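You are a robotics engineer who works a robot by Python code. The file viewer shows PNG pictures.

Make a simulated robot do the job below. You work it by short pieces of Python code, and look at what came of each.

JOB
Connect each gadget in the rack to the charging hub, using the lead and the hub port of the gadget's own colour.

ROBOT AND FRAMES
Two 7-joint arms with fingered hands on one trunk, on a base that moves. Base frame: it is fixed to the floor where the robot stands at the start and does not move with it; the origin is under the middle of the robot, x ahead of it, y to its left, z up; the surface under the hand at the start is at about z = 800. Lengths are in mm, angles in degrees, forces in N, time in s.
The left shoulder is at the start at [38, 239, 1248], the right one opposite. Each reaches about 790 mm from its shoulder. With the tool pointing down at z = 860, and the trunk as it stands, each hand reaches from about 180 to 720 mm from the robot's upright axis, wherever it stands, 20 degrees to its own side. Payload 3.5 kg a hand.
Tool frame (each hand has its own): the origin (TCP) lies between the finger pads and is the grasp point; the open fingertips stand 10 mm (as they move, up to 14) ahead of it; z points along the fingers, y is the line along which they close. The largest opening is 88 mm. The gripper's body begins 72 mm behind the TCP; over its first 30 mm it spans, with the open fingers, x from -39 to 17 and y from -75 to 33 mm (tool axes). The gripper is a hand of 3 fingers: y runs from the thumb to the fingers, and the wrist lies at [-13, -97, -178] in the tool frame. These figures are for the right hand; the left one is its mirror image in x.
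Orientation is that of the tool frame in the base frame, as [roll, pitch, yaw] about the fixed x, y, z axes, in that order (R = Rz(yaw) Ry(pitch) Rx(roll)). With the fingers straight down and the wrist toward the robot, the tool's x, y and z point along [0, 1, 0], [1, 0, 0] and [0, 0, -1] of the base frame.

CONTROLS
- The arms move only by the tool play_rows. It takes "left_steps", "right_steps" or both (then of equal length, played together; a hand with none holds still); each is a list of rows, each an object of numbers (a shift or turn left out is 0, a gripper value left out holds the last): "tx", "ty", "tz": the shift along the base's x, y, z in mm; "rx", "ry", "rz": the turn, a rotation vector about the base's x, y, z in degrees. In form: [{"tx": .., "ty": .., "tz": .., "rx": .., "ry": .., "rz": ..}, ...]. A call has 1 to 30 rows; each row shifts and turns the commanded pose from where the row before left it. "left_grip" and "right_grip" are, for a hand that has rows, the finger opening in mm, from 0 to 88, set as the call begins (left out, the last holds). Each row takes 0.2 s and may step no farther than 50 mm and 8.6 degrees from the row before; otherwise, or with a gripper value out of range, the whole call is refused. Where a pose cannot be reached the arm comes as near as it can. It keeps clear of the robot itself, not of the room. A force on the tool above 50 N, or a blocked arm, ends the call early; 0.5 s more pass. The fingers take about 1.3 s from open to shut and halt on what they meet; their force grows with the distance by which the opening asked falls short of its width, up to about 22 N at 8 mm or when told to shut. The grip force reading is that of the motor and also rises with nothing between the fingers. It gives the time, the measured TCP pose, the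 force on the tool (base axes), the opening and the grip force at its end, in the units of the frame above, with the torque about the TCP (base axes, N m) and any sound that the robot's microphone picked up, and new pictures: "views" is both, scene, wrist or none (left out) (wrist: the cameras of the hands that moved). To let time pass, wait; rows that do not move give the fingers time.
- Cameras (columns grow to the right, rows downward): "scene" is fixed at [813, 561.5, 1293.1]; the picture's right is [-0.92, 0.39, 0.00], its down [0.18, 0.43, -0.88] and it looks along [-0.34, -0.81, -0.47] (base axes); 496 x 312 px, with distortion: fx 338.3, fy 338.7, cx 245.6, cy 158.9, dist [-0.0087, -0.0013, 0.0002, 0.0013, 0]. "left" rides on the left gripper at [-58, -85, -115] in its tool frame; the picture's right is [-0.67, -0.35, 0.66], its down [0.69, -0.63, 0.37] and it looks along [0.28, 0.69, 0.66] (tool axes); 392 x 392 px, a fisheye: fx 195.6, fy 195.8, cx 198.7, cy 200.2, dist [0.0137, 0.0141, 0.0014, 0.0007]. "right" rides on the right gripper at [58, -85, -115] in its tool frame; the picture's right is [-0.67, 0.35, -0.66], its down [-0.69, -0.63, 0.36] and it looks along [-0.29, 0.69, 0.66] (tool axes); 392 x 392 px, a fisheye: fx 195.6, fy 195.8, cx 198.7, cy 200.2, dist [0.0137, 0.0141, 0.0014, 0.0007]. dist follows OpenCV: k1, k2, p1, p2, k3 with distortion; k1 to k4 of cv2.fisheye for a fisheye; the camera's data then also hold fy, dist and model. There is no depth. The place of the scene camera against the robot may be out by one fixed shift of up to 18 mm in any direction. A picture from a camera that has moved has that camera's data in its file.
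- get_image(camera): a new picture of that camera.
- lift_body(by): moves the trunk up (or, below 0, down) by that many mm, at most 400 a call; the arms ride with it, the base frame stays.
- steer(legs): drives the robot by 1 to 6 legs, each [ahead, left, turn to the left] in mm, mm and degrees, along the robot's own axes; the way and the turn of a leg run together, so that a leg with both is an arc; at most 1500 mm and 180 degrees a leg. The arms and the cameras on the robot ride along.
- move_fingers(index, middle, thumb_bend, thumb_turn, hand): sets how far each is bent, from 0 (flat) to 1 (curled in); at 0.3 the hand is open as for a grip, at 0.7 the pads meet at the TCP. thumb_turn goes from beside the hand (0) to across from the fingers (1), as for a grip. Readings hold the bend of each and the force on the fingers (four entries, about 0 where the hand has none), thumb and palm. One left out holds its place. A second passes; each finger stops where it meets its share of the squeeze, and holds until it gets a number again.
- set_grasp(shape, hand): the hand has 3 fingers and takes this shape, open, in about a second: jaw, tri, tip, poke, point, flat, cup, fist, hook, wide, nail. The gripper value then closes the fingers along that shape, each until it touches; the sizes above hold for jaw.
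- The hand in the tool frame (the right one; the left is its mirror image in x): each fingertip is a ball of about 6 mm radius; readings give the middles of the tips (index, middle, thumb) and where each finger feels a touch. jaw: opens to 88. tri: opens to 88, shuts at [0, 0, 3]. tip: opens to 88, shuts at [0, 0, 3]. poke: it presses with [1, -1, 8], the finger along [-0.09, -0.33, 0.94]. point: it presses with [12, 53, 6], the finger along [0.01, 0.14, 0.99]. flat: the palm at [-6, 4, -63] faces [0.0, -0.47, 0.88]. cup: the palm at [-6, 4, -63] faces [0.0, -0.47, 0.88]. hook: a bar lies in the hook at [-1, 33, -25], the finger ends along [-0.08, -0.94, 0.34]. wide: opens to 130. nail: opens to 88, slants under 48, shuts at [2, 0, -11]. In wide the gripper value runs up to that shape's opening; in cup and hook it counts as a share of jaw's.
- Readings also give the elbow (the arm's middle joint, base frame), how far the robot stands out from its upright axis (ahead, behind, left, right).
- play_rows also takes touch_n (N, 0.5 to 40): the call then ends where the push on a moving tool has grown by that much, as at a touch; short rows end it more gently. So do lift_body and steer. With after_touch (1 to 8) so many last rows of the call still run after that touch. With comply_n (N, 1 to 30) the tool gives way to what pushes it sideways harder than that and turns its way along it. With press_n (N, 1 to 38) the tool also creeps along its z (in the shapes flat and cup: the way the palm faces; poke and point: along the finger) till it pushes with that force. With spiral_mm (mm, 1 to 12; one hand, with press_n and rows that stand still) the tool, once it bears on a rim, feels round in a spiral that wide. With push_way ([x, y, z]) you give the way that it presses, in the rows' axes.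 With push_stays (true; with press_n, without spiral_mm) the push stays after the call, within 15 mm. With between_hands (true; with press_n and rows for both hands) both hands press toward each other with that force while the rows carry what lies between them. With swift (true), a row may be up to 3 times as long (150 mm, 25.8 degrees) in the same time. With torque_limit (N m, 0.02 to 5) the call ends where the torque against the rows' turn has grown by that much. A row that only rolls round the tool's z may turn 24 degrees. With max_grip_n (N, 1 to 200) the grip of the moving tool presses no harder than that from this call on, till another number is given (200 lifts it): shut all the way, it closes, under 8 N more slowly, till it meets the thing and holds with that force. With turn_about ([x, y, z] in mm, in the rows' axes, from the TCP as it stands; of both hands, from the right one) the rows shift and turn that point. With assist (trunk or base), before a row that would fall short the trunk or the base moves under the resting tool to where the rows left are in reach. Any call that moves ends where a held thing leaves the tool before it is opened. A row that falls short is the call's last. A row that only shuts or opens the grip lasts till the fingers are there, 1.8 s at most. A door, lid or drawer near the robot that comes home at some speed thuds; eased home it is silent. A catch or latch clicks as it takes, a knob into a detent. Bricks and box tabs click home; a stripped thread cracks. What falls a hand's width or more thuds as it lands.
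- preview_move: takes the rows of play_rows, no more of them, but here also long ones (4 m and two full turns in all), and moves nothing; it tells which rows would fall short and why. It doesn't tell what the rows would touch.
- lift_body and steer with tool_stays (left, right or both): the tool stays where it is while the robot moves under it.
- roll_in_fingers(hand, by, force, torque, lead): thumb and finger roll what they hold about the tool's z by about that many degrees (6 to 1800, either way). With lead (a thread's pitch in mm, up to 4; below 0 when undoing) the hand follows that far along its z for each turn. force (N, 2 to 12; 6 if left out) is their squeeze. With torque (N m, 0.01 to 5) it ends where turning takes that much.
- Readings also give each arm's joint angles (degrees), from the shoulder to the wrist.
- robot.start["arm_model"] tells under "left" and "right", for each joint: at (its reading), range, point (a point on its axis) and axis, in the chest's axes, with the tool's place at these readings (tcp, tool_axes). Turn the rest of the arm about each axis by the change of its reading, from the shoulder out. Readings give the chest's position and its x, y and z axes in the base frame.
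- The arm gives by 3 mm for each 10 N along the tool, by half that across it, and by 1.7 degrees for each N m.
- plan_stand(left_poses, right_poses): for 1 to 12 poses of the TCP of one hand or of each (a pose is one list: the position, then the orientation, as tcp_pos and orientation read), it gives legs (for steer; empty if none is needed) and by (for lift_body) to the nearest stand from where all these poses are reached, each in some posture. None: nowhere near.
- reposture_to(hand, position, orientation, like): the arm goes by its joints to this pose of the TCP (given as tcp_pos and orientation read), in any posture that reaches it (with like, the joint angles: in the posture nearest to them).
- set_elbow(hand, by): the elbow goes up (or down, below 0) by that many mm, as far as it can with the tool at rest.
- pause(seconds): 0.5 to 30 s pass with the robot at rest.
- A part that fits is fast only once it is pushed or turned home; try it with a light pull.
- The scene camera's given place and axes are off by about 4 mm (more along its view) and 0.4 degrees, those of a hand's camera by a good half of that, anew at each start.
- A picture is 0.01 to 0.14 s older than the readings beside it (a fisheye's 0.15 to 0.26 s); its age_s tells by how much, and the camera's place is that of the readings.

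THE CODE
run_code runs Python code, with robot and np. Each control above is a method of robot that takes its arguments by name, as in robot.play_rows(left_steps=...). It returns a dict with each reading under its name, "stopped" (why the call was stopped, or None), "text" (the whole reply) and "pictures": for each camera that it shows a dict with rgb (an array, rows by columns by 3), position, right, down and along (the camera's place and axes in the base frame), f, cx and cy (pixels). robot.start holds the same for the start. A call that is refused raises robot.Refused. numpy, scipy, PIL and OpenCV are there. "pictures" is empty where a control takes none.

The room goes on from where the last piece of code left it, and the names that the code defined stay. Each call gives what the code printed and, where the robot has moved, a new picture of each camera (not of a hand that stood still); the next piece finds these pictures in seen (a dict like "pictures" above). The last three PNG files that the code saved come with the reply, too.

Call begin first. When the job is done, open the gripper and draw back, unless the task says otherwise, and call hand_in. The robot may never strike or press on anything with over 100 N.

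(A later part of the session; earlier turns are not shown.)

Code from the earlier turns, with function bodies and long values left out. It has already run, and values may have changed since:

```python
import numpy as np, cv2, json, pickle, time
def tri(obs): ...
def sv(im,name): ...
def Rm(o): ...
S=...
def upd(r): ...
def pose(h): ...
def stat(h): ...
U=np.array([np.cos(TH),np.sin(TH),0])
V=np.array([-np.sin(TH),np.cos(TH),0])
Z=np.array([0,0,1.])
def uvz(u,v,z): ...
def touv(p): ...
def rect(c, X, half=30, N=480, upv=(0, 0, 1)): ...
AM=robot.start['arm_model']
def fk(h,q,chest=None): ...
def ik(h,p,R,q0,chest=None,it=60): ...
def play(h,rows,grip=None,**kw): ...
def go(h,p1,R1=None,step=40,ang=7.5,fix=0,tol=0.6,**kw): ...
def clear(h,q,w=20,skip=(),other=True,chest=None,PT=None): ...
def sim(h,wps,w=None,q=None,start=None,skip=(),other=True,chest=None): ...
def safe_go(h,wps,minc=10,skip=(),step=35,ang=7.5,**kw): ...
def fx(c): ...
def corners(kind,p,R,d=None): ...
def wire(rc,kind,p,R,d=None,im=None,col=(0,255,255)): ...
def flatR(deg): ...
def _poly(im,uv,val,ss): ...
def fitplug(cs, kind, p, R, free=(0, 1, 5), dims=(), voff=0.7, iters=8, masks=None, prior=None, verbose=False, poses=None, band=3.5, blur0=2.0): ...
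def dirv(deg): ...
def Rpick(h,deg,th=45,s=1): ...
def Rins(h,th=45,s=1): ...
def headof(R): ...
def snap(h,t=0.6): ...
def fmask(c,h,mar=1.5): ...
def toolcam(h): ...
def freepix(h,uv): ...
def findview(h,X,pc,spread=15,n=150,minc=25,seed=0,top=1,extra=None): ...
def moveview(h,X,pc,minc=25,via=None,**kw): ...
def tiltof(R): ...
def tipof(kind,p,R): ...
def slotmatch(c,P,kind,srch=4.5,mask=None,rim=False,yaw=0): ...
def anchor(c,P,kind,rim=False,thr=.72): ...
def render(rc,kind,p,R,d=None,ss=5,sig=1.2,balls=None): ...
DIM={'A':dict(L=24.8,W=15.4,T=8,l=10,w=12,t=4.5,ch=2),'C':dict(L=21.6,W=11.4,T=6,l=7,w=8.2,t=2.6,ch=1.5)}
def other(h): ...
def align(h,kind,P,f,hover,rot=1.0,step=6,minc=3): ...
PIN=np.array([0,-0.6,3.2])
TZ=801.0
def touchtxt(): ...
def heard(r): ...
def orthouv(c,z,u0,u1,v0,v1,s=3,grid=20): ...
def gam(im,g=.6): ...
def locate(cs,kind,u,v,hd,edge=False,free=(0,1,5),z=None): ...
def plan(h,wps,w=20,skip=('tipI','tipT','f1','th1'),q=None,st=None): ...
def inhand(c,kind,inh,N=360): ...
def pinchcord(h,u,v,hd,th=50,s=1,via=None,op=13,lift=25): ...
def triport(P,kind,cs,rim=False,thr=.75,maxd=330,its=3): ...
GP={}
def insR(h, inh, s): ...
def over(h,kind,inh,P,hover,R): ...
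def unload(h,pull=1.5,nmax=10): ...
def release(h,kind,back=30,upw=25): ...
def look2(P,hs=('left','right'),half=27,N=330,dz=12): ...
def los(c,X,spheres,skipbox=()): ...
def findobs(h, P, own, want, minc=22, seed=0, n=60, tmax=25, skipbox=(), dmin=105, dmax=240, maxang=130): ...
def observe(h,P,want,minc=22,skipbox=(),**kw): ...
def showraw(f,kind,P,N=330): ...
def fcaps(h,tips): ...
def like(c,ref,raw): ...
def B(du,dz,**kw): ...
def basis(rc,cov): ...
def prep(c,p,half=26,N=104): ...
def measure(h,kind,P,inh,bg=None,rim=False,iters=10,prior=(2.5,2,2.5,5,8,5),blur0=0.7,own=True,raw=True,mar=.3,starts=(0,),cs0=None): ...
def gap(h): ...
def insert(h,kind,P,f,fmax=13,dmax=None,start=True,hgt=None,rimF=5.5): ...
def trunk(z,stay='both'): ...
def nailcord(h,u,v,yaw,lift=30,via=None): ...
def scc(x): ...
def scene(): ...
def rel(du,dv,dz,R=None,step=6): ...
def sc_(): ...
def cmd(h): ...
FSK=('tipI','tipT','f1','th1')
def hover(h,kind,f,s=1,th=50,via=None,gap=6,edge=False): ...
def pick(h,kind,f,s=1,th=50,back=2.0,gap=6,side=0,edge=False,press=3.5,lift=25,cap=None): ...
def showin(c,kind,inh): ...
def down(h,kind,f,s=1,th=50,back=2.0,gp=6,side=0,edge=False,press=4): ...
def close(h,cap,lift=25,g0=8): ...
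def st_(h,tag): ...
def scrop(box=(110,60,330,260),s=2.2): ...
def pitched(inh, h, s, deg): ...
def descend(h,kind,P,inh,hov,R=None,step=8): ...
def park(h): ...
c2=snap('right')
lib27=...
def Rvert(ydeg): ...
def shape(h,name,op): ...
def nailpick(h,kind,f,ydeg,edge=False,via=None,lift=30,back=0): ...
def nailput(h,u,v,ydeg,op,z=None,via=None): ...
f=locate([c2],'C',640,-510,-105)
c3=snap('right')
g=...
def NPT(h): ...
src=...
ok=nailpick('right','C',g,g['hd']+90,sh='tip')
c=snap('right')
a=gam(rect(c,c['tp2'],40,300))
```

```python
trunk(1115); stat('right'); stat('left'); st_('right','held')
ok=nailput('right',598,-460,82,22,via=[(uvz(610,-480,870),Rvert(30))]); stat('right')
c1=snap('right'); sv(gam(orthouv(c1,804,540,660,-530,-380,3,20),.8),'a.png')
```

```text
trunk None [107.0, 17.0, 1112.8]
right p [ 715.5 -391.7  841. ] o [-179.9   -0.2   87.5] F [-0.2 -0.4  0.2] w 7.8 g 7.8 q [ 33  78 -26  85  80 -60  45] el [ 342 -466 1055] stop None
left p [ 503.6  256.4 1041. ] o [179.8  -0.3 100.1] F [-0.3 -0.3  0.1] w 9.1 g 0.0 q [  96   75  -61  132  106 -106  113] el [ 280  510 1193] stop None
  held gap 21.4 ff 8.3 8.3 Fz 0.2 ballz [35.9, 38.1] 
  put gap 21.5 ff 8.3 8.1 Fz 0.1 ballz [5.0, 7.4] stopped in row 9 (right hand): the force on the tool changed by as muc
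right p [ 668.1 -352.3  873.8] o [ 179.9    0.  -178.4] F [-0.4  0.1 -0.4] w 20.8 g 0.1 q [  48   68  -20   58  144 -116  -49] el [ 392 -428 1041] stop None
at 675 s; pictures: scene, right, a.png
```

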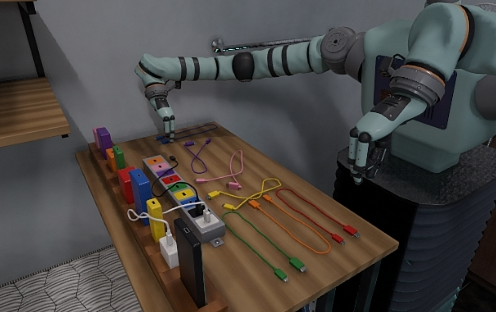

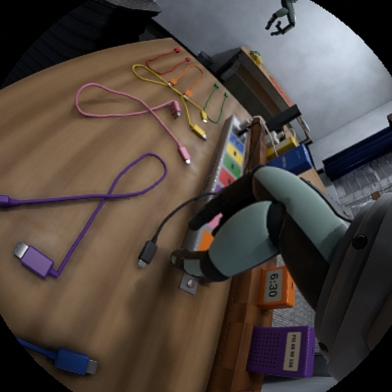

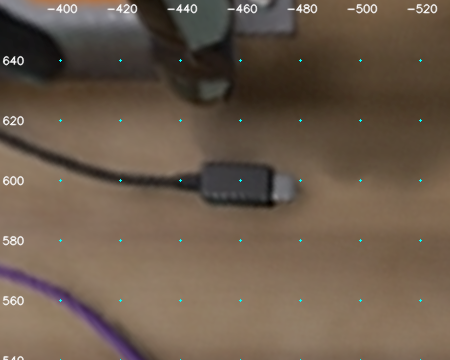

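```python
f=locate([c1],'C',599,-459,-93); sv(gam(f['im']),'a.png')
R=Rpick('right',f['hd'],45,-1); b=f['p']
plan('right',[(uvz(590,-420,920),Rvert(10)),(b+Z*75,R),(b+Z*6,R),(b+Z*100,R),(uvz(620,-200,1060),Rins('right',40,-1))])
cp,cR=np.array(S.r['chest position']),np.array(S.r['chest axes']).T
for dv,dz in ((0,0),(100,0),(150,0),(200,0)):
    ch=(cp+V*dv+Z*dz,cR); q=np.array([30,10,0,80,0,-80,120.]); q,e=ik('right',GP['black']+Z*14,Rins('right',40,-1),q,ch,it=100); print(dv,np.round(q),round(e,1),touv(fk('right',q,ch)[2][3]).round())
```

```text
plug [ 597.9 -459.9  804. ] head -92.6 sd [0.7 0.7 0.4] sc [17.9] off 0.1 step 0.26
[ 26  92 -18 106  97 -58  32] 0.0 (27.3, 'fore1.00', 'bar') el [ 222. -533. 1118.]
[  40   76  -38  113   52 -103   67] 0.0 (29.1, 'fore1.00', 'bar') el [ 278. -509. 1049.]
[ 36  70 -44 107  41 -96  68] 0.0 (-13.0, 'f2', 'hub') el [ 278. -499. 1014.]
[  41   78  -36  114   56 -105   66] 0.0 (9.1, 'f2', 'hub') el [ 278. -511. 1060.]
[  54   -4   -6  120   14 -158  154] 35.3 (37.5, 'fore1.00', 'table') el [ 374. -171.  904.]
every row is in reach
0 [  83.  -19.   -3.   43.  -15. -111.  168.] 22.5 [ 399.  -63. 1022.]
100 [  70.  -18.    4.   63.  -26. -110.  156.] 0.1 [386.  15. 969.]
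150 [  65.  -14.    3.   73.  -23. -110.  150.] 0.5 [385.  39. 947.]
200 [  61.  -10.    4.   79.  -19. -109.  144.] 0.1 [386.  62. 931.]
at 675 s; pictures: scene, a.png
```

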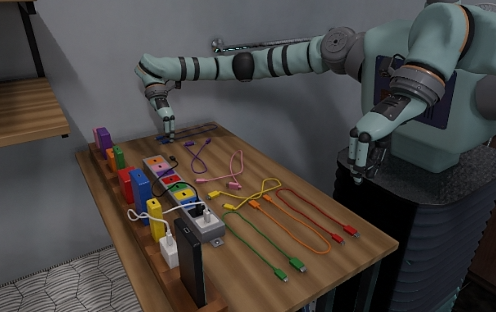

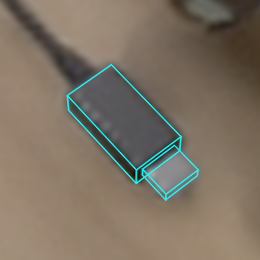

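```python
plan('right',[(uvz(585,-460,900),Rvert(20)),(uvz(598,-460,800),Rvert(-3)),(uvz(590,-475,830),Rvert(85))],w=22)
```

```text
[ 19  89 -12  96 110 -58   4] 0.0 (25.5, 'fore1.00', 'bar') el [ 213. -535. 1099.]
[ 22  79 -24  96  73 -52  43] 0.0 (-1.1, 'f2', 'hub') el [ 226. -525. 1042.]
[  48   66  -25   50  144 -114  -61] 0.1 (-9.2, 'f2', 'hub') el [ 323. -480. 1029.]
every row is in reach
at 675 s; pictures: scene
```

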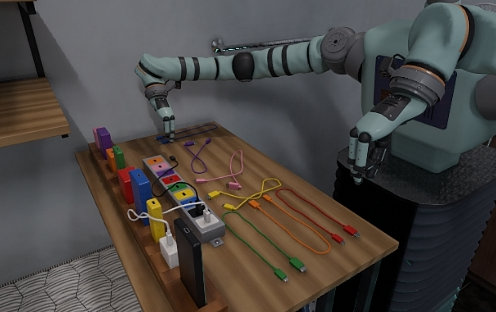

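```python
src=open('lib27.py').read().replace("[(tgt+Z*40,R),(tgt,R)],minc=0","[(tgt+Z*40,R),(tgt,R)],minc=-3"); open('lib27.py','w').write(src); exec(src)
ok=nailpick('right','C',f,f['hd']+90,sh='tip',via=[(uvz(585,-460,900),Rvert(20))],back=-1,lift=20); print(ok); c=snap('right'); a=gam(rect(c,c['tp2'],40,360))
if ok:
    nailput('right',588,-478,85,18,via=[(uvz(580,-470,845),Rvert(0)),(uvz(585,-478,845),Rvert(85))]); stat('right')
c1=snap('right'); sv(np.hstack([a,gam(orthouv(c1,804,530,650,-540,-390,3,20),.8)]),'a.png')
```

```text
down gap 22.2 ff 3.2 3.2 Fz 0.2 ballz [7.5, 8.2] stopped in row 12 (right hand): the force on the tool changed by as mu
  closed gap 21.1 ff 8.4 6.3 Fz 2.2 ballz [6.2, 6.8] 
  lifted gap 22.1 ff 5.7 5.7 Fz -0.9 ballz [24.6, 25.7] 
True
  put gap 21.4 ff 7.2 7.3 Fz -0.4 ballz [4.9, 5.8] stopped in row 9 (right hand): the force on the tool changed by as muc
right p [ 659.9 -369.3  872.9] o [-180.    -0.1 -175.5] F [-0.8  0.2  0.6] w 17.3 g 0.1 q [  48   69  -22   55  148 -119  -52] el [ 391 -429 1046] stop None
at 700 s; pictures: scene, right, a.png
```

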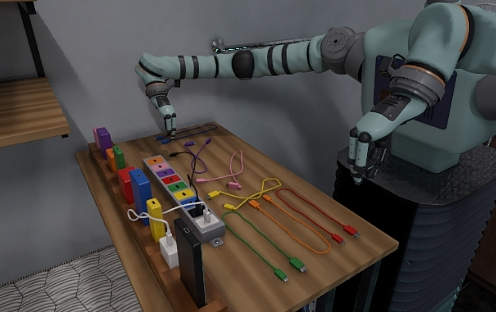

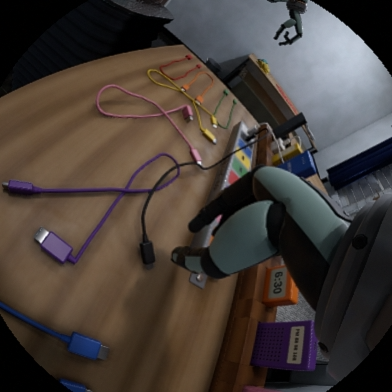

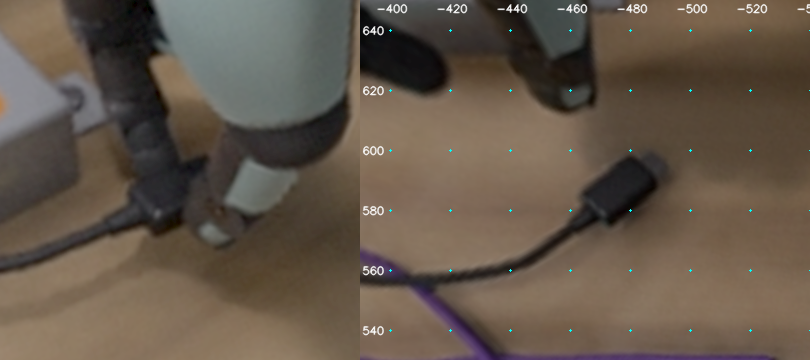

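```python
def postures(h,wps,n=60,chest=None,seed=0,w=20,top=4):
    rng=np.random.default_rng(seed); rg=np.array(AM[h]['range']); out=[]
    for i in range(n):
        q0=np.array([rng.uniform(0,70),rng.uniform(0,70),rng.uniform(-70,40),rng.uniform(50,120),*rng.uniform(-150,150,3)])
        q,e=ik(h,*wps[0],q0,chest,it=60)
        if e>1: continue
        c=clear(h,q,w,FSK,False,chest,wps[0])
        if c[0]<3 or any(np.abs(q-o[1]).max()<35 for o in out): continue
        q2,e2,w2=sim(h,wps[1:],w=w,q=q,start=wps[0],skip=FSK,other=False,chest=chest)
        rgm=np.minimum(q-rg[:,0],rg[:,1]-q).min()
        out.append((e2+max(0,20-rgm)*.1+max(0,20-w2[0])*.1,q,q2,e2,c,w2,touv(fk(h,q,chest)[2][3]).round()))
    out.sort(key=lambda x:x[0])
    for o in out[:top]: print(np.round(o[1]).astype(int),'->',np.round(o[2]).astype(int),o[3],o[4],o[5],'el',o[6])
    return out
f=locate([c1],'C',587,-477,-55); R=Rpick('right',f['hd'],52); b=f['p']; Ri=Rins('right',40)
wps=[(b+Z*6,R),(b+Z*130,R),(uvz(600,-300,1020),Rpick('right',50,45)),(uvz(680,-50,1080),Ri),(GP['black']+Z*14,Ri)]
out=postures('right',wps)
plan('right',[(uvz(585,-470,920),Rvert(0)),(b+Z*75,R)]+wps)
```

```text
plug [ 586.6 -476.6  804. ] head -51.1 sd [0.7 0.8 0.5] sc [13.9] off 0.1 step 0.07
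[ 47 -16  52  89 -63 -83 152] -> [ 66  -6   2  74  46 -83 -58] 0.5 (10.9, 'f2', 'table') (23.9, 'f2', 'blackG') el [ 329. -147.  876.]
[  95   57 -127   89 -149  109    7] -> [ 119   32 -117   75 -132    7 -167] 24.7 (10.9, 'f2', 'table') (23.9, 'f2', 'blackG') el [ 422. -400. 1136.]
[  97  -15  131   89 -147  -33  168] -> [ 127  -19  143   63  -31  -69 -129] 34.1 (10.9, 'f2', 'table') (23.9, 'f2', 'blackG') el [ 427.  -93. 1049.]
[  50   59  -57   89   94 -160  -96] -> [ 119   32 -117   75 -132    7 -167] 63.3 (10.9, 'f2', 'table') (23.9, 'f2', 'blackG') el [ 341. -452.  996.]
[ 22  98 -20 102  96 -52  37] 0.0 (25.2, 'fore1.00', 'bar') el [ 209. -534. 1146.]
[  37    6   20   96  -20 -125  168] 0.1 (-1.3, 'fore1.00', 'table') el [ 316. -254.  852.]
[  35    0   25   88  -33 -110  168] 0.0 (-3.0, 'fore1.00', 'table') el [ 299. -228.  842.]
[  45    1   27  101  -30 -121  155] 0.0 (-2.9, 'fore1.00', 'table') el [ 345. -226.  871.]
[  51   -2   41  131   65 -149   91] 0.1 (-3.1, 'fore1.00', 'table') el [ 368. -210.  891.]
[  65   17   -7  105   77 -109  -25] 0.5 (21.7, 'fore1.00', 'table') el [ 430. -260.  969.]
[ 67   5 -13  74  54 -76 -50] 0.0 (23.9, 'f2', 'blackG') el [ 424. -192.  963.]
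every row is in reach
at 700 s; pictures: scene
```

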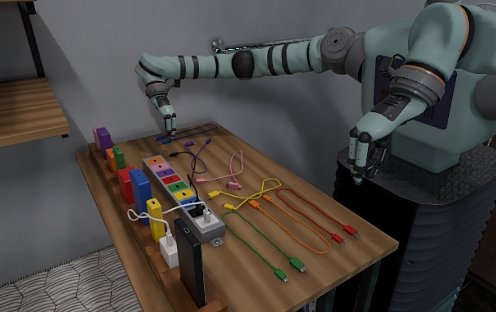

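```python
print(safe_go('right',[(uvz(585,-460,930),Rvert(0))],minc=15)); trunk(1245); stat('right')
wps=[(b+Z*75,R),(b+Z*6,R),(b+Z*130,R),(uvz(600,-300,1020),Rpick('right',50,45)),(uvz(680,-50,1080),Ri),(GP['black']+Z*14,Ri)]
plan('right',wps)
```

```text
True
trunk None [66.0, 9.6, 1247.0]
right p [ 653.3 -353.3  930.9] o [-180.     0.1  100.3] F [0.5 1.  0.1] w 17.3 g 0.0 q [ 25  74 -32  89  77 -52  34] el [ 292 -471 1172] stop None
[ 48 -13  65  64 -81 -74 168] 0.5 (53.3, 'fore1.00', 'bar') el [ 321. -167. 1038.]
[ 52 -13  83  56 -98 -58 168] 30.4 (10.9, 'f2', 'table') el [ 328. -165. 1045.]
[ 56 -18  75  74 -88 -69 158] 19.1 (35.7, 'f2', 'table') el [ 336. -136. 1067.]
[ 24  -5  31 116  42 -98  62] 0.3 (130.5, 'th2', 'hub') el [ 237. -221.  972.]
[ 48  22 -22  94  65 -74 -44] 0.5 (141.4, 'fore1.00', 'table') el [ 352. -304. 1069.]
[ 62   3 -27  43  61 -41 -75] 0.2 (23.9, 'f2', 'blackG') el [ 383. -188. 1110.]
right hand would fall short: row 11, 12, 14 (row 11: joint 7 at its end (1 is at the shoulder); short by 41.0 mm and 0.0 degrees; another posture of the arm reaches the last pose; with assist the robot looks for a place from which the rows are in reach)
at 706 s; pictures: scene, right
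```

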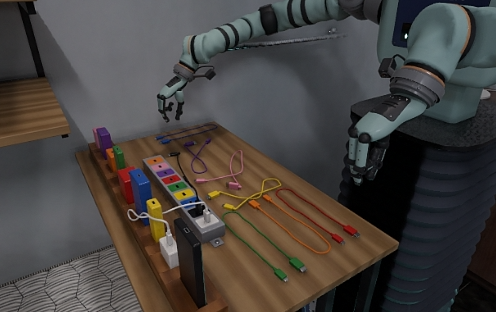

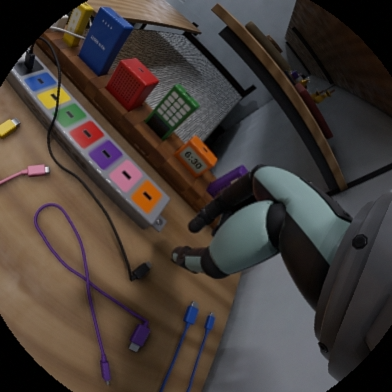

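```python
c1=snap('right'); sv(gam(orthouv(c1,804,500,660,-560,-380,3,20),.8),'a.png')
```

```text
at 707 s; pictures: scene, a.png
```

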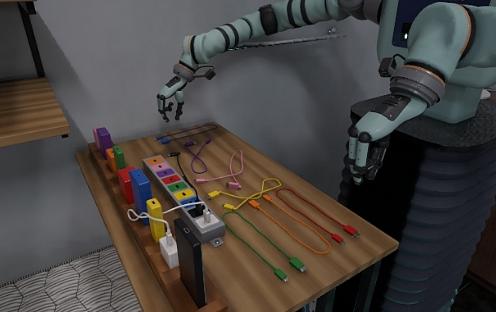

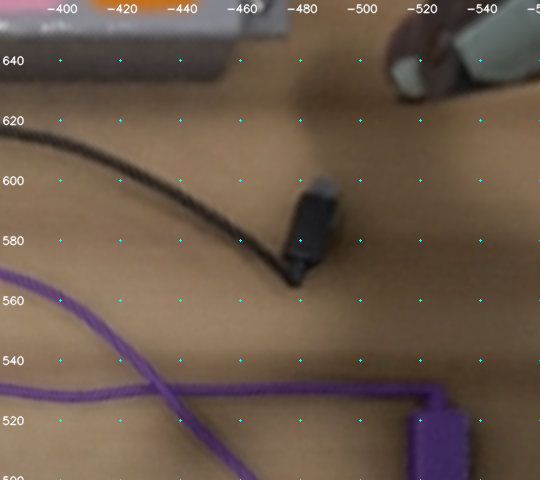

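```python
f=locate([c1],'C',585,-484,-20)
g=hover('right','C',f,th=52); stat('right')
g6=fitplug([c1]+g['cs'],'C',g['p'],g['R'],free=range(6),masks=[fmask(c,'right') for c in [c1]+g['cs']],prior=[5,5,5,30,20,20],iters=12); print(touv(g6['p']),touv(g6['R'][:,0]),touv(g6['R'][:,1]),g6['sd'])
sv(gam(np.hstack([g6['im']]+[rect(c,g['p'],26,260,(0.01,0.02,1)) for c in [c1]+g['cs'][:1]])),'a.png')
```

```text
plug [ 583.4 -482.6  804. ] head -18.5 sd [0.8 0.7 0.7] sc [14.6] off 0.2 step 0.21
plug [ 582.9 -482.3  804. ] head -17.0 sd [0.5 0.6 1.4] sc [5.8 5. ] off 0.5 step 0.04
right p [ 634.5 -374.2  843.6] o [-180.   -51.8   -8.9] F [-0.2 -0.4  0.1] w 20.9 g 0.0 q [  8  12   7  86 -22 -75 155] el [ 220 -275  958] stop None
[ 582.89 -482.12  805.18] [ 0.94 -0.33 -0.09] [ 0.32  0.94 -0.07] [1.   0.63 1.62 2.12 1.99 0.65]
at 714 s; pictures: scene, right, a.png
```

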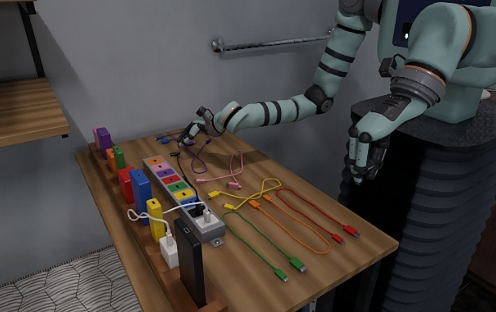

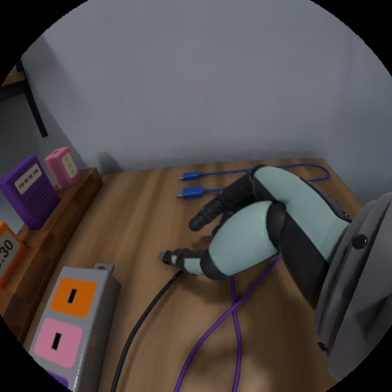

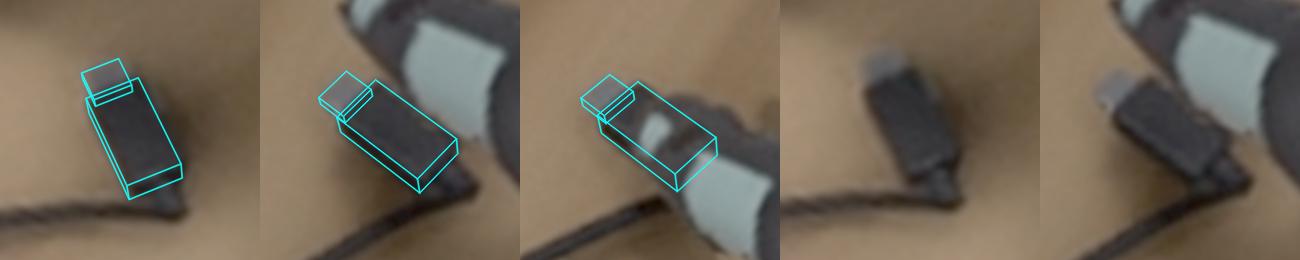

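```python
src=open('lib22.py').read().replace("[(b+Z*75-a*15,R)]","[(b+Z*75-a*15+R[:,1]*12,R)]").replace("[(b+Z*38-a*22,R)]","[(b+Z*42-a*22+R[:,1]*28,R)]"); open('lib22.py','w').write(src); exec(src); exec(open('lib24.py').read())
g['hd']=-18.; g['R']=flatR(-18)
inh=down('right','C',g,th=52,back=1.5,press=1)
ok=inh is not None and close('right',11); print(ok); c=snap('right'); sv(showin(c,'C',inh),'a.png')
```

```text
down gap 30.9 ff 1.6 1.3 Fz 1.8 ballz [6.0, 7.0] 
  closed gap 21.8 ff 8.8 5.7 Fz 3.8 ballz [6.2, 7.6] 
  tight gap 20.8 ff 6.4 6.4 Fz -0.6 ballz [29.5, 29.7] 
True
at 725 s; pictures: scene, right, a.png
```

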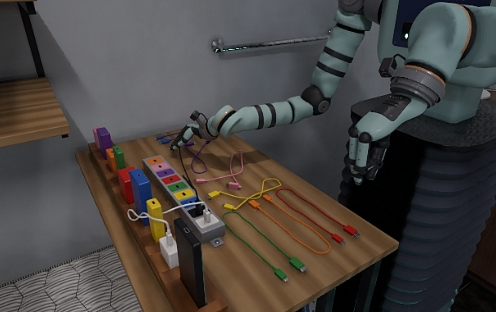

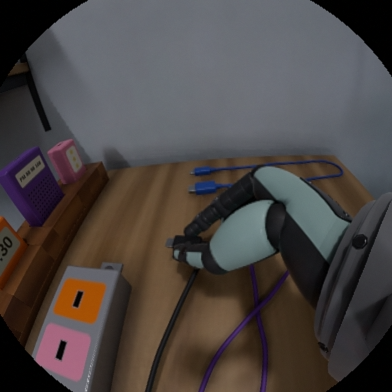

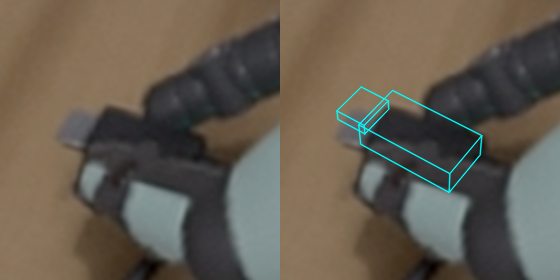

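```python
P=GP['black']=uvz(764.2,45.5,959); p,R=cmd('right'); Ri=Rins('right',42)
print(safe_go('right',[(p+Z*110,R),(uvz(600,-300,1040),Rpick('right',50,45)),(uvz(680,-60,1090),Ri)],step=15,ang=4,minc=15)); st_('right','mid')
trunk(1170)
inh=pitched(inh,'right',1,10)
print(safe_go('right',[(over('right','C',inh,P,48,Ri),Ri)],step=12,ang=4,minc=15)); stat('right'); st_('right','over')
observe('left',P,uvz(-.35,.9,.25),skipbox=('blackG',),dmax=190)
bg=snap('left'); descend('right','C',P,inh,12)
f=measure('right','C',P,inh,bg=bg,rim=True,starts=(-24,-16,-8,0,8,16))
```

```text
STOP stopped in row 24 (right hand): the held thing left the tool; the commanded pose is now the measured one
False
  mid gap 10.3 ff 0.1 0.0 Fz 0.1 ballz [216.8, 216.1] stopped in row 24 (right hand): the held thing left the tool; the comm
trunk None [85.8, 14.3, 1170.7]
True
right p [ 738.8  175.  1027.3] o [ 179.7   47.9 -170.2] F [-0.5  0.   0.3] w 0.2 g 11.0 q [ 86  29 -65  69  78 -42 -34] el [ 484 -195 1149] stop None
  over gap 0.3 ff 0.0 0.1 Fz 0.3 ballz [224.1, 228.8] 
view left True of 60 D 112 dir [-0.58  0.78  0.21] tcp [815. 129. 894.] (49.7, 'tipT', 'rack')
starts [(-24, 0.11), (-16, 0.12), (-8, 0.17), (0, 0.23), (8, 0.25), (16, 0.26)]
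tip-port [ 7.  -1.8 15.9] tilt [ -1.9 -26.4   1. ] anch [('low', 0.42), ('low', 0.42)] sd [1.3 1.1 1.3 4.6 5.2 4.1] sc [11.8 23. ] centre-ball [ 1.5 -1.2 -2. ]
at 750 s; pictures: scene, right, left, m.png
```

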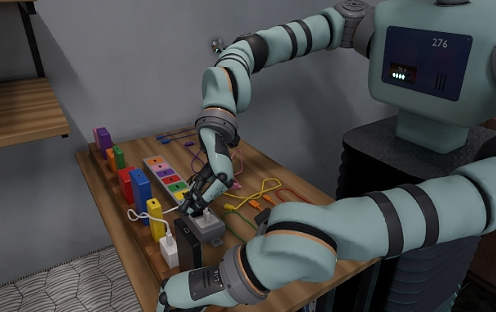

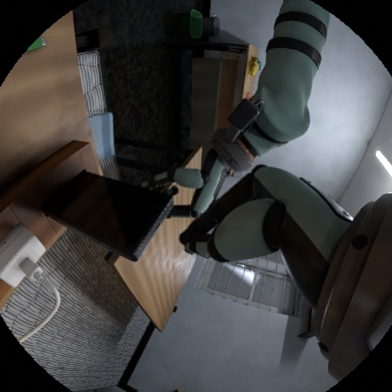

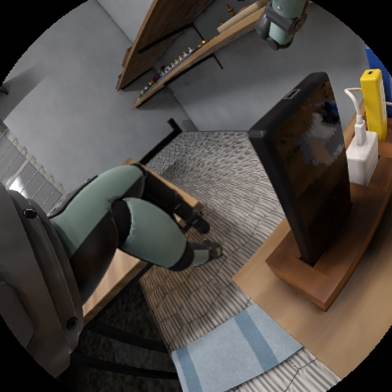

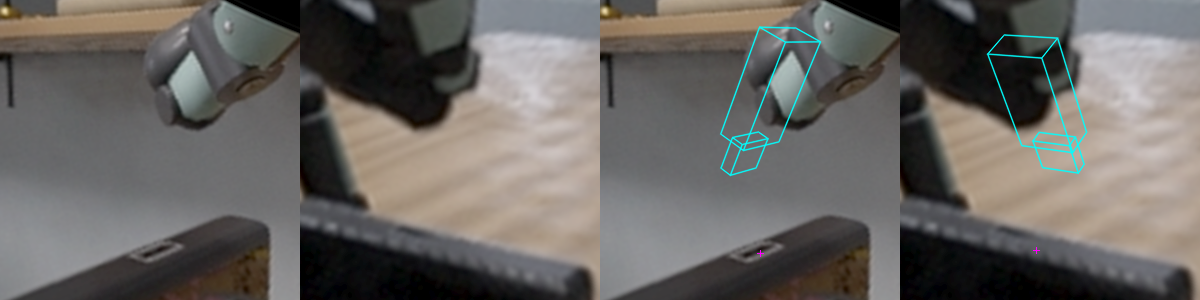

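```python
allc=[fx(c) for c in S.shots[-8:] if c['h']!='scene']+[fx(S.shots[20])]
P_,n,info=triport(uvz(764.2,46.5,962),'C',allc,rim=True,maxd=400,thr=.5); print(touv(P_),n,info)
cl=S.shots[-2]; cr=S.shots[-1]
r1,r2=f['rcs']; X,e=tri([(r1,(156,250)),(r2,(115,231))]); print(touv(X),e)
GP['black']=uvz(764.2,touv(X)[1],touv(X)[2]); S.lastview=pose('left')
play('right',[{'tx':0}]*3,grip=24)
p,R=cmd('right'); print(safe_go('right',[(p+Z*70-U*40,R),(uvz(600,-330,1020),Rvert(20))],minc=15)); print(park('left')); trunk(1245)
print(safe_go('right',[(uvz(620,-420,930),Rvert(0))],minc=15)); c1=snap('right')
sv(gam(orthouv(c1,804,440,760,-520,-140,2.2,20),.8),'a.png')
```

```text
[764.2  46.5 962. ] 1 None
[762.54  49.64 961.92] [4.127560782339451, 3.84646412277217]
True
True
trunk None [68.6, 10.7, 1243.6]
True
at 764 s; pictures: scene, right, left, a.png
```

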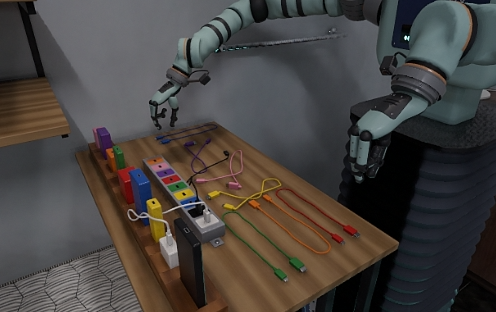

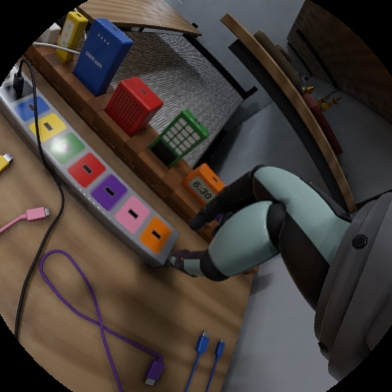

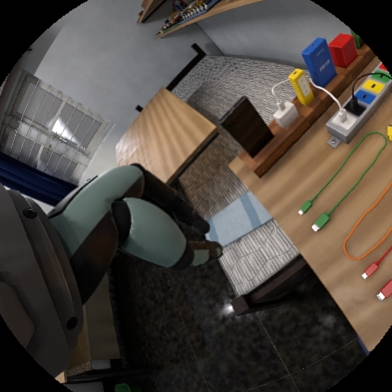

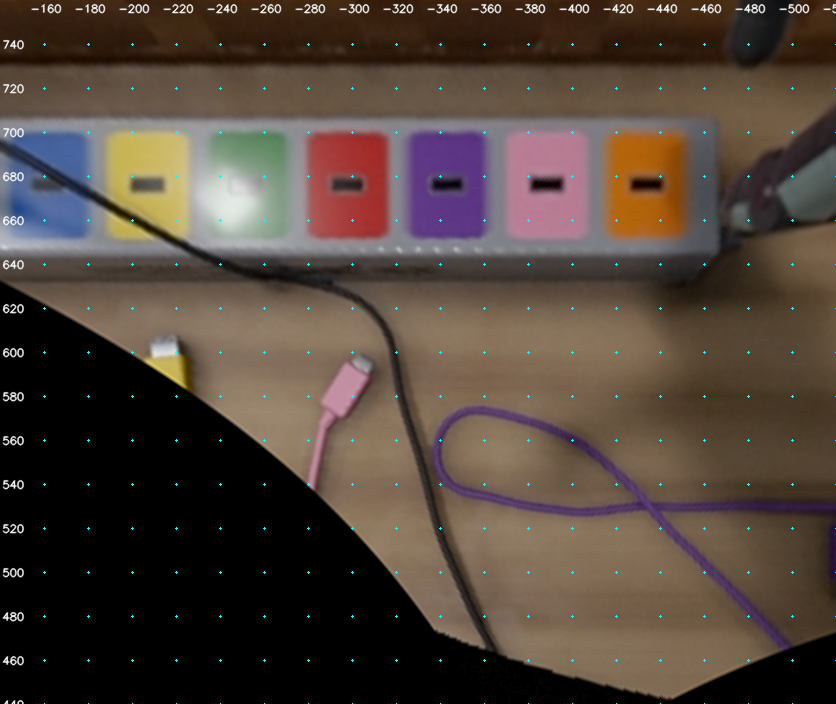

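```python
print(safe_go('right',[(uvz(480,-400,920),Rvert(10))],minc=15)); c1=snap('right')
print(safe_go('right',[(uvz(450,-430,900),Rvert(-20))],minc=15)); c2=snap('right'); stat('right')
sv(gam(orthouv(c1,804,340,560,-540,-240,2.4,20),.8),'a.png')
```

```text
True
True
right p [ 515.3 -348.1  901.3] o [-179.9    0.1   79.5] F [-1.   0.4 -0.2] w 22.3 g 0.0 q [ 18  94 -52 122  40 -55 106] el [ 245 -503 1249] stop None
at 769 s; pictures: scene, right, a.png
```

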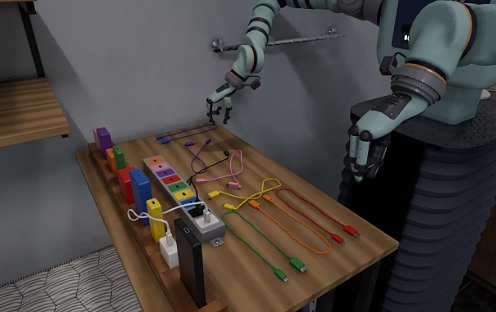

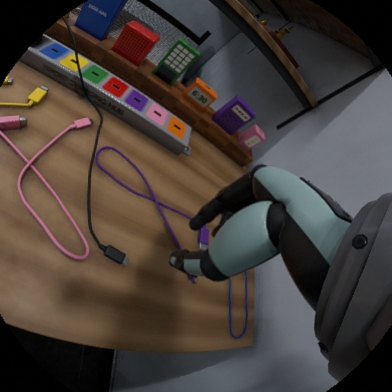

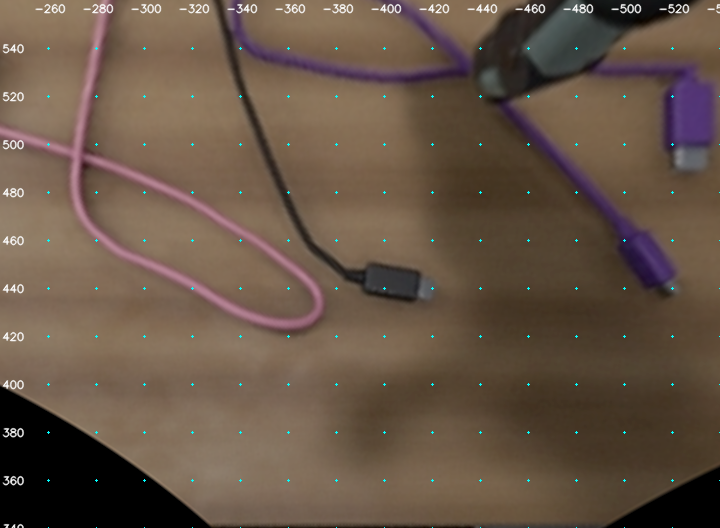

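```python
lib28=r'''
def down(h,kind,f,s=1,th=50,back=2.0,gp=None,side=0,edge=False,press=1):
    hd=f['hd']; R=Rpick(h,hd,th,s); W=DIM[kind]['T' if edge else 'W']; NP=NPT(h); gp=gp or (11 if S.r[h+'_shape']=='nail' else 6)
    play(h,[{'tx':0}]*3,grip=W+gp)
    b=f['p']-dirv(hd)*back+dirv(hd+90)*side; b[2]=TZ+(26 if edge else 19)
    tgt=b-R@NP
    if not safe_go(h,[(tgt,R)],minc=-6 if S.r[h+'_shape']=='nail' else 0,skip=FSK,step=12): return None
    c=snap(h,.5); e=tgt-c['tp2']; e[2]=0
    if np.linalg.norm(e)>0.8: play(h,[dict(tx=e[0],ty=e[1])])
    r=play(h,[dict(tz=-4)]*(2 if edge else 1)+[dict(tz=-1.5)]*12,touch_n=3)
    p,Rt=pose(h); zb=(p+Rt@NP)[2]
    if zb>TZ+10.5 or not r['stopped']: st_(h,'odd touch'); return None
    st_(h,'down')
    pin=(R.T@(f['p']-np.r_[b[:2],TZ+(7.5 if edge else 6.5)])+NP); pin[1]=0
    return (pin,R.T@f['R'])
'''
open('lib28.py','w').write(lib28); exec(lib28)
f=locate([c1,c2],'C',442,-403,-98)
R=Rpick('right',f['hd'],40,-1); b=f['p']
wps=[(b+Z*75,R),(b+Z*6-R@np.array([2.5,0,-11.3]),R),(b+Z*100,R),(uvz(520,-330,900),Rins('right',40,-1))]
plan('right',wps)
```

```text
plug [ 442.1 -402.8  804. ] head -99.6 sd [0.5 0.5 0.3] sc [11.9 11.8] off 0.4 step 0.08
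[  27   69  -62  122   43 -114  102] 0.0 (60.4, 'fore1.00', 'bar') el [ 216. -502. 1137.]
[  26   63  -69  108   31 -103  101] 0.0 (11.2, 'f2', 'table') el [ 218. -485. 1104.]
[  28   72  -60  125   47 -117  102] 0.0 (36.5, 'f2', 'table') el [ 215. -507. 1150.]
[   1   29  -22  116    1 -102  168] 0.5 (59.3, 'fore1.00', 'bar') el [ 127. -373.  974.]
every row is in reach
at 769 s; pictures: scene
```

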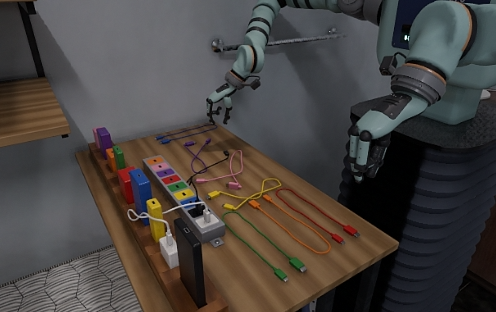

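```python
shape('right','nail',22.4)
assert safe_go('right',[(b+Z*75,R),(b+Z*40-R@NPT('right'),R)],minc=8,skip=FSK)
inh=down('right','C',f,s=-1,th=40,back=1.5); print(touchtxt())
c=snap('right'); ims=[gam(rect(c,b,28,300),.6)]
r=play('right',[{'tx':0}]*6,grip=0,max_grip_n=6,press_n=2.5,push_way=[0,0,-1]); st_('right','closed'); print(touchtxt(),r['right_fingertips'])
r=play('right',[dict(tz=2)]*3+[dict(tz=5)]*3); st_('right','lifted')
for g_ in (11,20):
    r=play('right',[{'tx':0}]*5,grip=0,max_grip_n=g_); c=snap('right'); st_('right','cap%d'%g_); print(touchtxt(),r['right_fingertips']); ims.append(gam(rect(c,c['tp2']+c['tR2']@NPT('right'),28,300),.6))
sv(np.hstack(ims),'a.png')
```

```text
down gap 34.2 ff 1.9 0.0 Fz 1.5 ballz [5.6, 7.0] stopped in row 11 (right hand): the force on the tool changed by as mu
['right_touch: [[5.7, 13.7, -4.1], -, -]']
  closed gap 21.4 ff 7.9 4.7 Fz 3.0 ballz [4.1, 6.5] 
['right_touch: [[3.0, 5.1, -6.7], -, [0.7, -7.5, -10.0]]'] [[3.2, 8.7, -9.1], [-7.5, -2.9, -46.4], [2.0, -12.7, -11.2]]
  lifted gap 21.6 ff 2.7 2.7 Fz 0.2 ballz [24.9, 25.8] 
  cap11 gap 22.1 ff 4.8 4.8 Fz 0.5 ballz [24.3, 25.7] 
['right_touch: [[2.1, 4.7, -9.5], -, [2.3, -7.7, -11.2]]'] [[2.8, 9.3, -9.8], [-6.7, -2.7, -47.6], [2.5, -12.8, -11.4]]
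  cap20 gap 22.1 ff 8.5 8.7 Fz -0.2 ballz [24.3, 25.7] 
['right_touch: [[0.3, 5.7, -7.6], -, [0.9, -7.2, -8.8]]'] [[2.8, 9.3, -9.8], [-7.0, -2.0, -48.8], [2.5, -12.8, -11.4]]
at 788 s; pictures: scene, right, a.png
```

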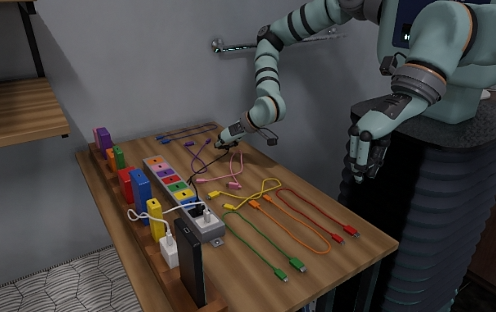

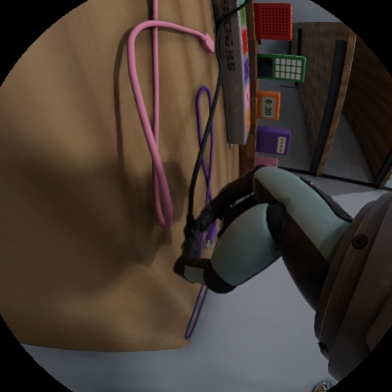

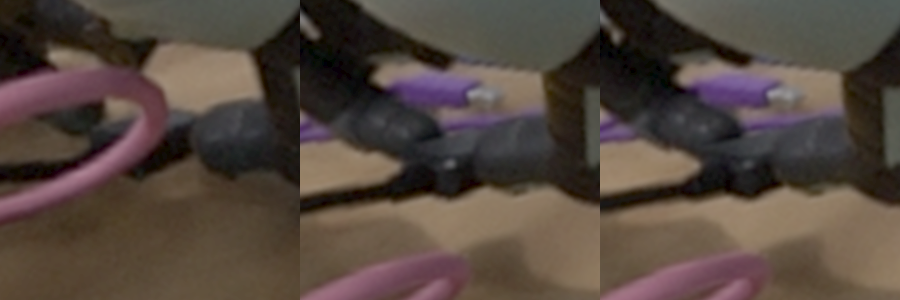

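```python
p,R=cmd('right'); Ri=Rins('right',40,-1)
wps=[(p+Z*60,R),(uvz(560,-330,900),Ri)]
plan('right',wps)
assert safe_go('right',wps,step=12,ang=3,minc=15); st_('right','turned'); stat('right'); assert gap('right')>15
p,R=pose('right'); X=p+R@NPT('right')
S.vmax=-10;S.vmin=-200;S.zcab=930
observe('left',X-Z*25,uvz(.25,.95,.1),dmax=200)
cl=snap('left'); cr=snap('right',0)
sv(np.hstack([gam(rect(cl,X-Z*3,25,400),.6),gam(rect(cr,X-Z*3,25,400),.6)]),'a.png')
```

```text
[  27   71  -62  122   43 -112  101] 0.5 (48.5, 'f2', 'table') el [ 214. -506. 1145.]
[   8   28  -23  109    3 -101  168] 0.5 (60.8, 'fore1.00', 'bar') el [ 165. -370.  978.]
every row is in reach
  turned gap 21.1 ff 8.3 8.3 Fz -0.7 ballz [106.0, 105.8] 
right p [ 605.9 -229.2  898.5] o [179.7 -49.5   9.8] F [-1.  -0.5 -0.7] w 7.4 g 8.8 q [  6  21 -17 109  -3 -97 160] el [ 207 -310  963] stop None
view left True of 2 D 194 dir [0.22 0.79 0.57] tcp [ 524. -236.  884.] (39.0, 'flange', 'o:cam')
at 803 s; pictures: scene, right, left, a.png
```

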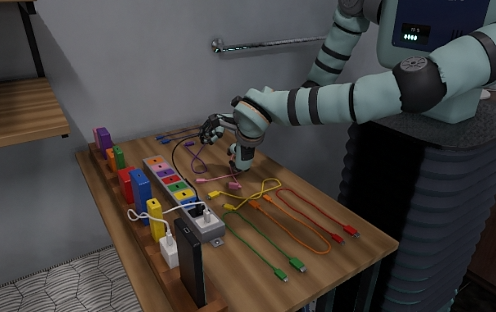

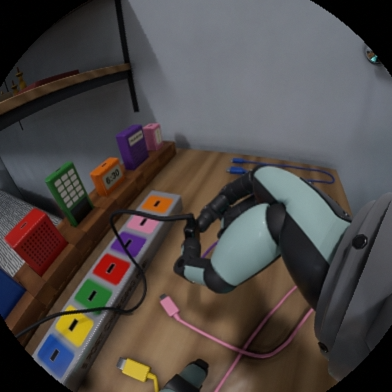

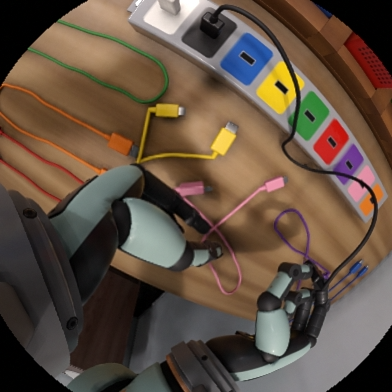

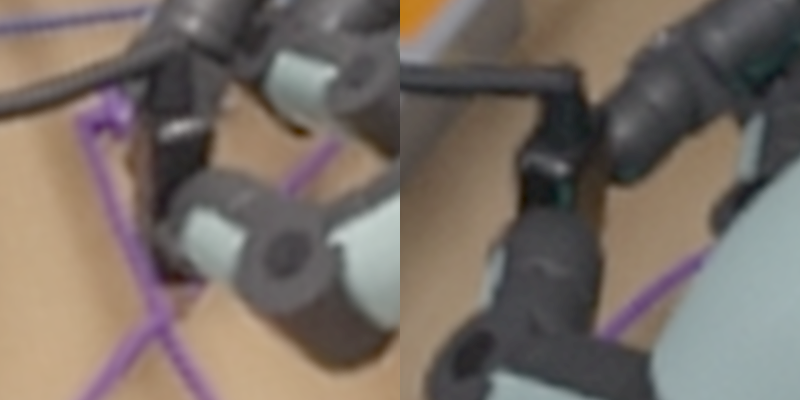

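```python
p,R=cmd('left'); assert safe_go('left',[(p+V*40,R)],minc=15)
pc,Rc=cmd('right'); NP=NPT('right')
assert safe_go('right',[(uvz(598,-375,850)-Rc@NP,Rc),(uvz(598,-375,828)-Rc@NP,Rc)],minc=5,skip=FSK,step=10)
cl=snap('left'); X=uvz(598,-375,820); ims=[gam(rect(cl,X,25,300),.6)]
r=play('right',[dict(tz=-1.5)]*10,touch_n=2); st_('right','touch')
for i in range(9):
    r=play('right',[dict(tz=-1),{'tx':0},{'tx':0}]); print(np.round(touv(r['right_ft_force']),1),r['right_finger forces'][0],round(gap('right'),1),r['stopped'])
    if r['right_ft_force'][2]>9 or r['stopped']: break
    if i==2: cl=snap('left'); ims.append(gam(rect(cl,X,25,300),.6))
cl=snap('left'); ims.append(gam(rect(cl,X,25,300),.6))
play('right',[dict(tz=4)]*4); cl=snap('left'); ims.append(gam(rect(cl,X,25,300),.6)); st_('right','up')
sv(np.hstack(ims),'a.png')
```

```text
touch gap 21.1 ff 10.7 10.7 Fz 0.0 ballz [18.1, 17.9] stopped in row 8 (right hand): the force on the tool changed by as muc
[-0.5 -0.4  3. ] 13.7 21.1 None
[ 0.  -0.4  2.7] 13.2 21.1 None
[-0.2 -1.   3.4] 17.0 21.1 None
[-0.  -0.8  5. ] 19.4 21.1 None
[-2.4  0.4  8.1] 19.8 20.7 None
[-2.6 -1.6  7.9] 20.5 20.7 None
[-2.3 -0.6  7.4] 20.3 19.8 None
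[-2.   1.4  8.5] 19.7 19.8 None
[-2.1  0.2 10.5] 20.4 19.8 None
  up gap 21.6 ff 9.2 9.3 Fz -1.5 ballz [24.8, 24.4]
at 819 s; pictures: scene, right, left, a.png
```

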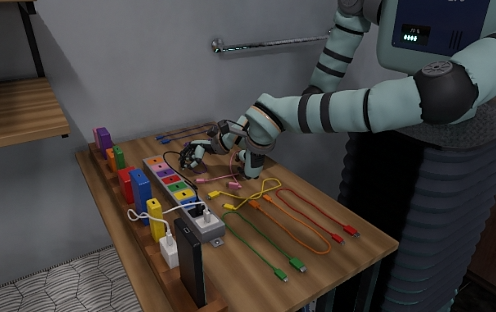

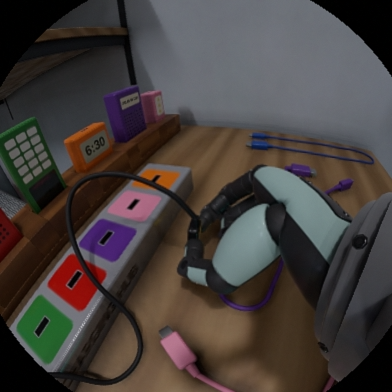

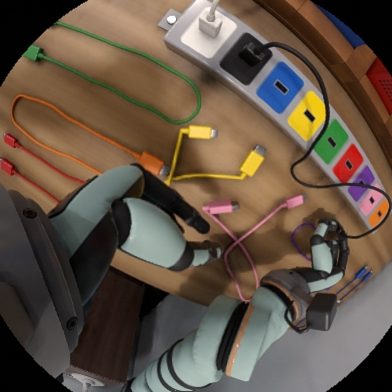

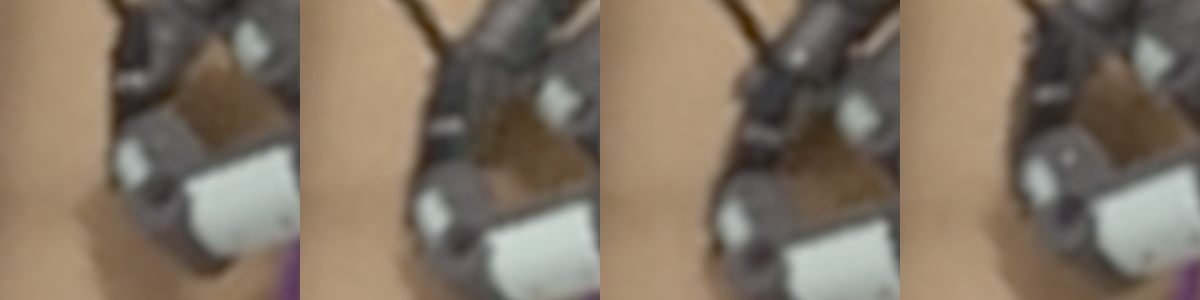

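```python
assert park('left')
pc,Rc=cmd('right'); NP=NPT('right'); R=Rpick('right',20,40,-1)
wps=[(pc+Z*90-U*20,Rc),(uvz(560,-400,940),Rvert(10)),(uvz(590,-410,880)-R@NP,R),(uvz(595,-415,822)-R@NP,R)]
plan('right',wps)
```

```text
[  7  13  -2 104  -9 -83 140] 0.0 (40.3, 'f2', 'table') el [ 160. -305.  955.]
[ 24  76 -34 100  77 -51  34] 0.0 (52.3, 'fore1.00', 'bar') el [ 201. -520. 1179.]
[  33   50  -20   47  138  -92 -122] 0.1 (56.4, 'fore1.00', 'bar') el [ 270. -447. 1093.]
[  46   40  -20   11  137  -97 -142] 1.8 (23.2, 'f2', 'table') el [ 334. -390. 1102.]
every row is in reach
at 824 s; pictures: scene, left
```

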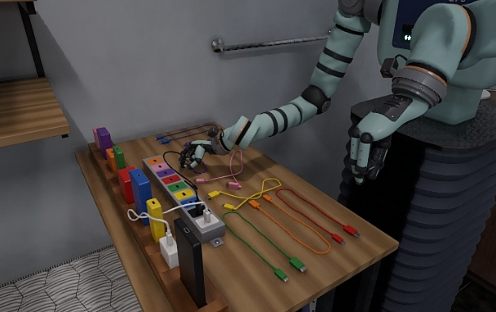

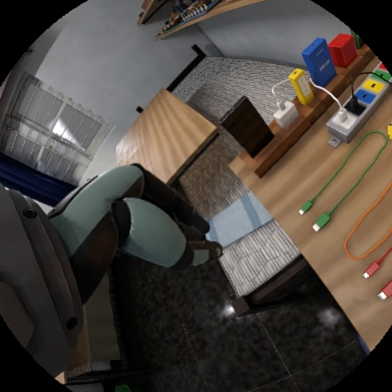

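```python
R=Rpick('right',22,40,-1)
wps=[(pc+Z*90-U*20,Rc),(uvz(500,-400,920),Rvert(10)),(uvz(470,-400,870)-R@NP,R),(uvz(487,-402,824)-R@NP,R)]
assert safe_go('right',wps,step=15,ang=4,minc=5,skip=FSK); st_('right','over')
play('right',[{'tx':0}]*3,grip=0,max_grip_n=6)
r=play('right',[dict(tz=-2)]*12,touch_n=2.5); st_('right','put')
play('right',[dict(tz=.7)]); play('right',[{'tx':0}]*6,grip=20); play('right',[dict(tz=6)]*3+[dict(tz=15)]*4)
assert safe_go('right',[(uvz(490,-410,920),Rvert(10)),(uvz(480,-420,885),Rpick('right',20,45))],minc=15)
c1=snap('right',1.5); sv(gam(orthouv(c1,804,420,600,-500,-300,2.6,20),.8),'a.png')
```

```text
over gap 19.4 ff 9.0 9.0 Fz -0.5 ballz [25.1, 27.6] 
  put gap 20.4 ff 4.3 4.3 Fz 0.7 ballz [5.9, 7.4] stopped in row 11 (right hand): the force on the tool changed by as mu
at 853 s; pictures: scene, right, a.png
```

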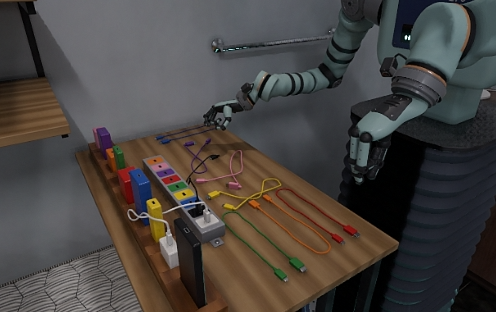

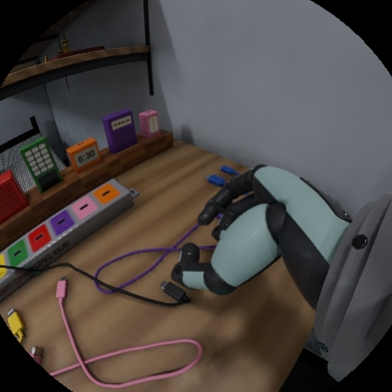

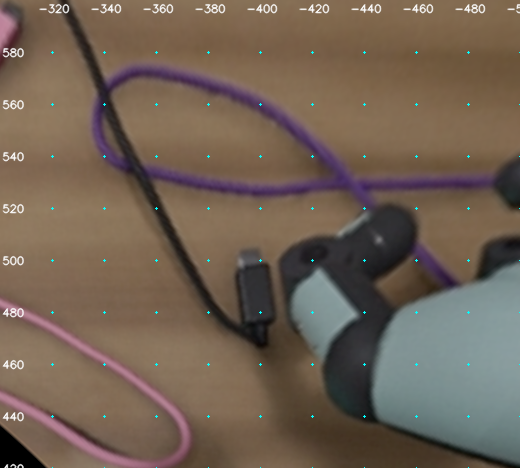

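```python
def close(h,cap,lift=25,g0=6):
    r=play(h,[{'tx':0}]*6,grip=0,max_grip_n=g0,press_n=2.5,push_way=[0,0,-1]); st_(h,'closed')
    if not 15<gap(h)<30: return False
    r=play(h,[dict(tz=2)]*3+[dict(tz=(lift-6)/4)]*4)
    r=play(h,[{'tx':0}]*5,grip=0,max_grip_n=cap); st_(h,'tight')
    return gap(h)>15
f=locate([c1],'C',488,-397,5)
R=Rpick('right',f['hd'],45); b=f['p']
assert safe_go('right',[(b+Z*42-dirv(f['hd'])*15+R[:,1]*30,R)],minc=8,skip=FSK); c2=snap('right')
g=locate([c1,c2],'C',*touv(b)[:2],f['hd'])
inh=down('right','C',g,th=45,back=1.0,gp=9); print(touchtxt())
ok=inh is not None and close('right',20); c=snap('right'); print(ok,touchtxt()); sv(np.hstack([gam(cv2.resize(g['im'],(560,280))),showin(c,'C',inh)]),'a.png')
```

```text
plug [ 486.2 -398.   804. ] head 7.4 sd [0.7 0.7 0.6] sc [12.5] off 0.2 step 0.09
plug [ 486.1 -398.4  804. ] head 7.4 sd [0.5 0.5 0.4] sc [12.4 12. ] off 0.3 step 0.03
  down gap 34.1 ff 0.0 0.0 Fz 1.5 ballz [7.1, 6.3] stopped in row 9 (right hand): the force on the tool changed by as muc
[]
  closed gap 21.6 ff 5.3 4.7 Fz 3.1 ballz [6.1, 6.8] 
  tight gap 21.2 ff 17.7 17.7 Fz -0.2 ballz [31.1, 30.9] 
True ['right_touch: [[1.1, 3.5, -5.9], -, [1.8, -9.0, -6.6]]']
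at 866 s; pictures: scene, right, a.png
```

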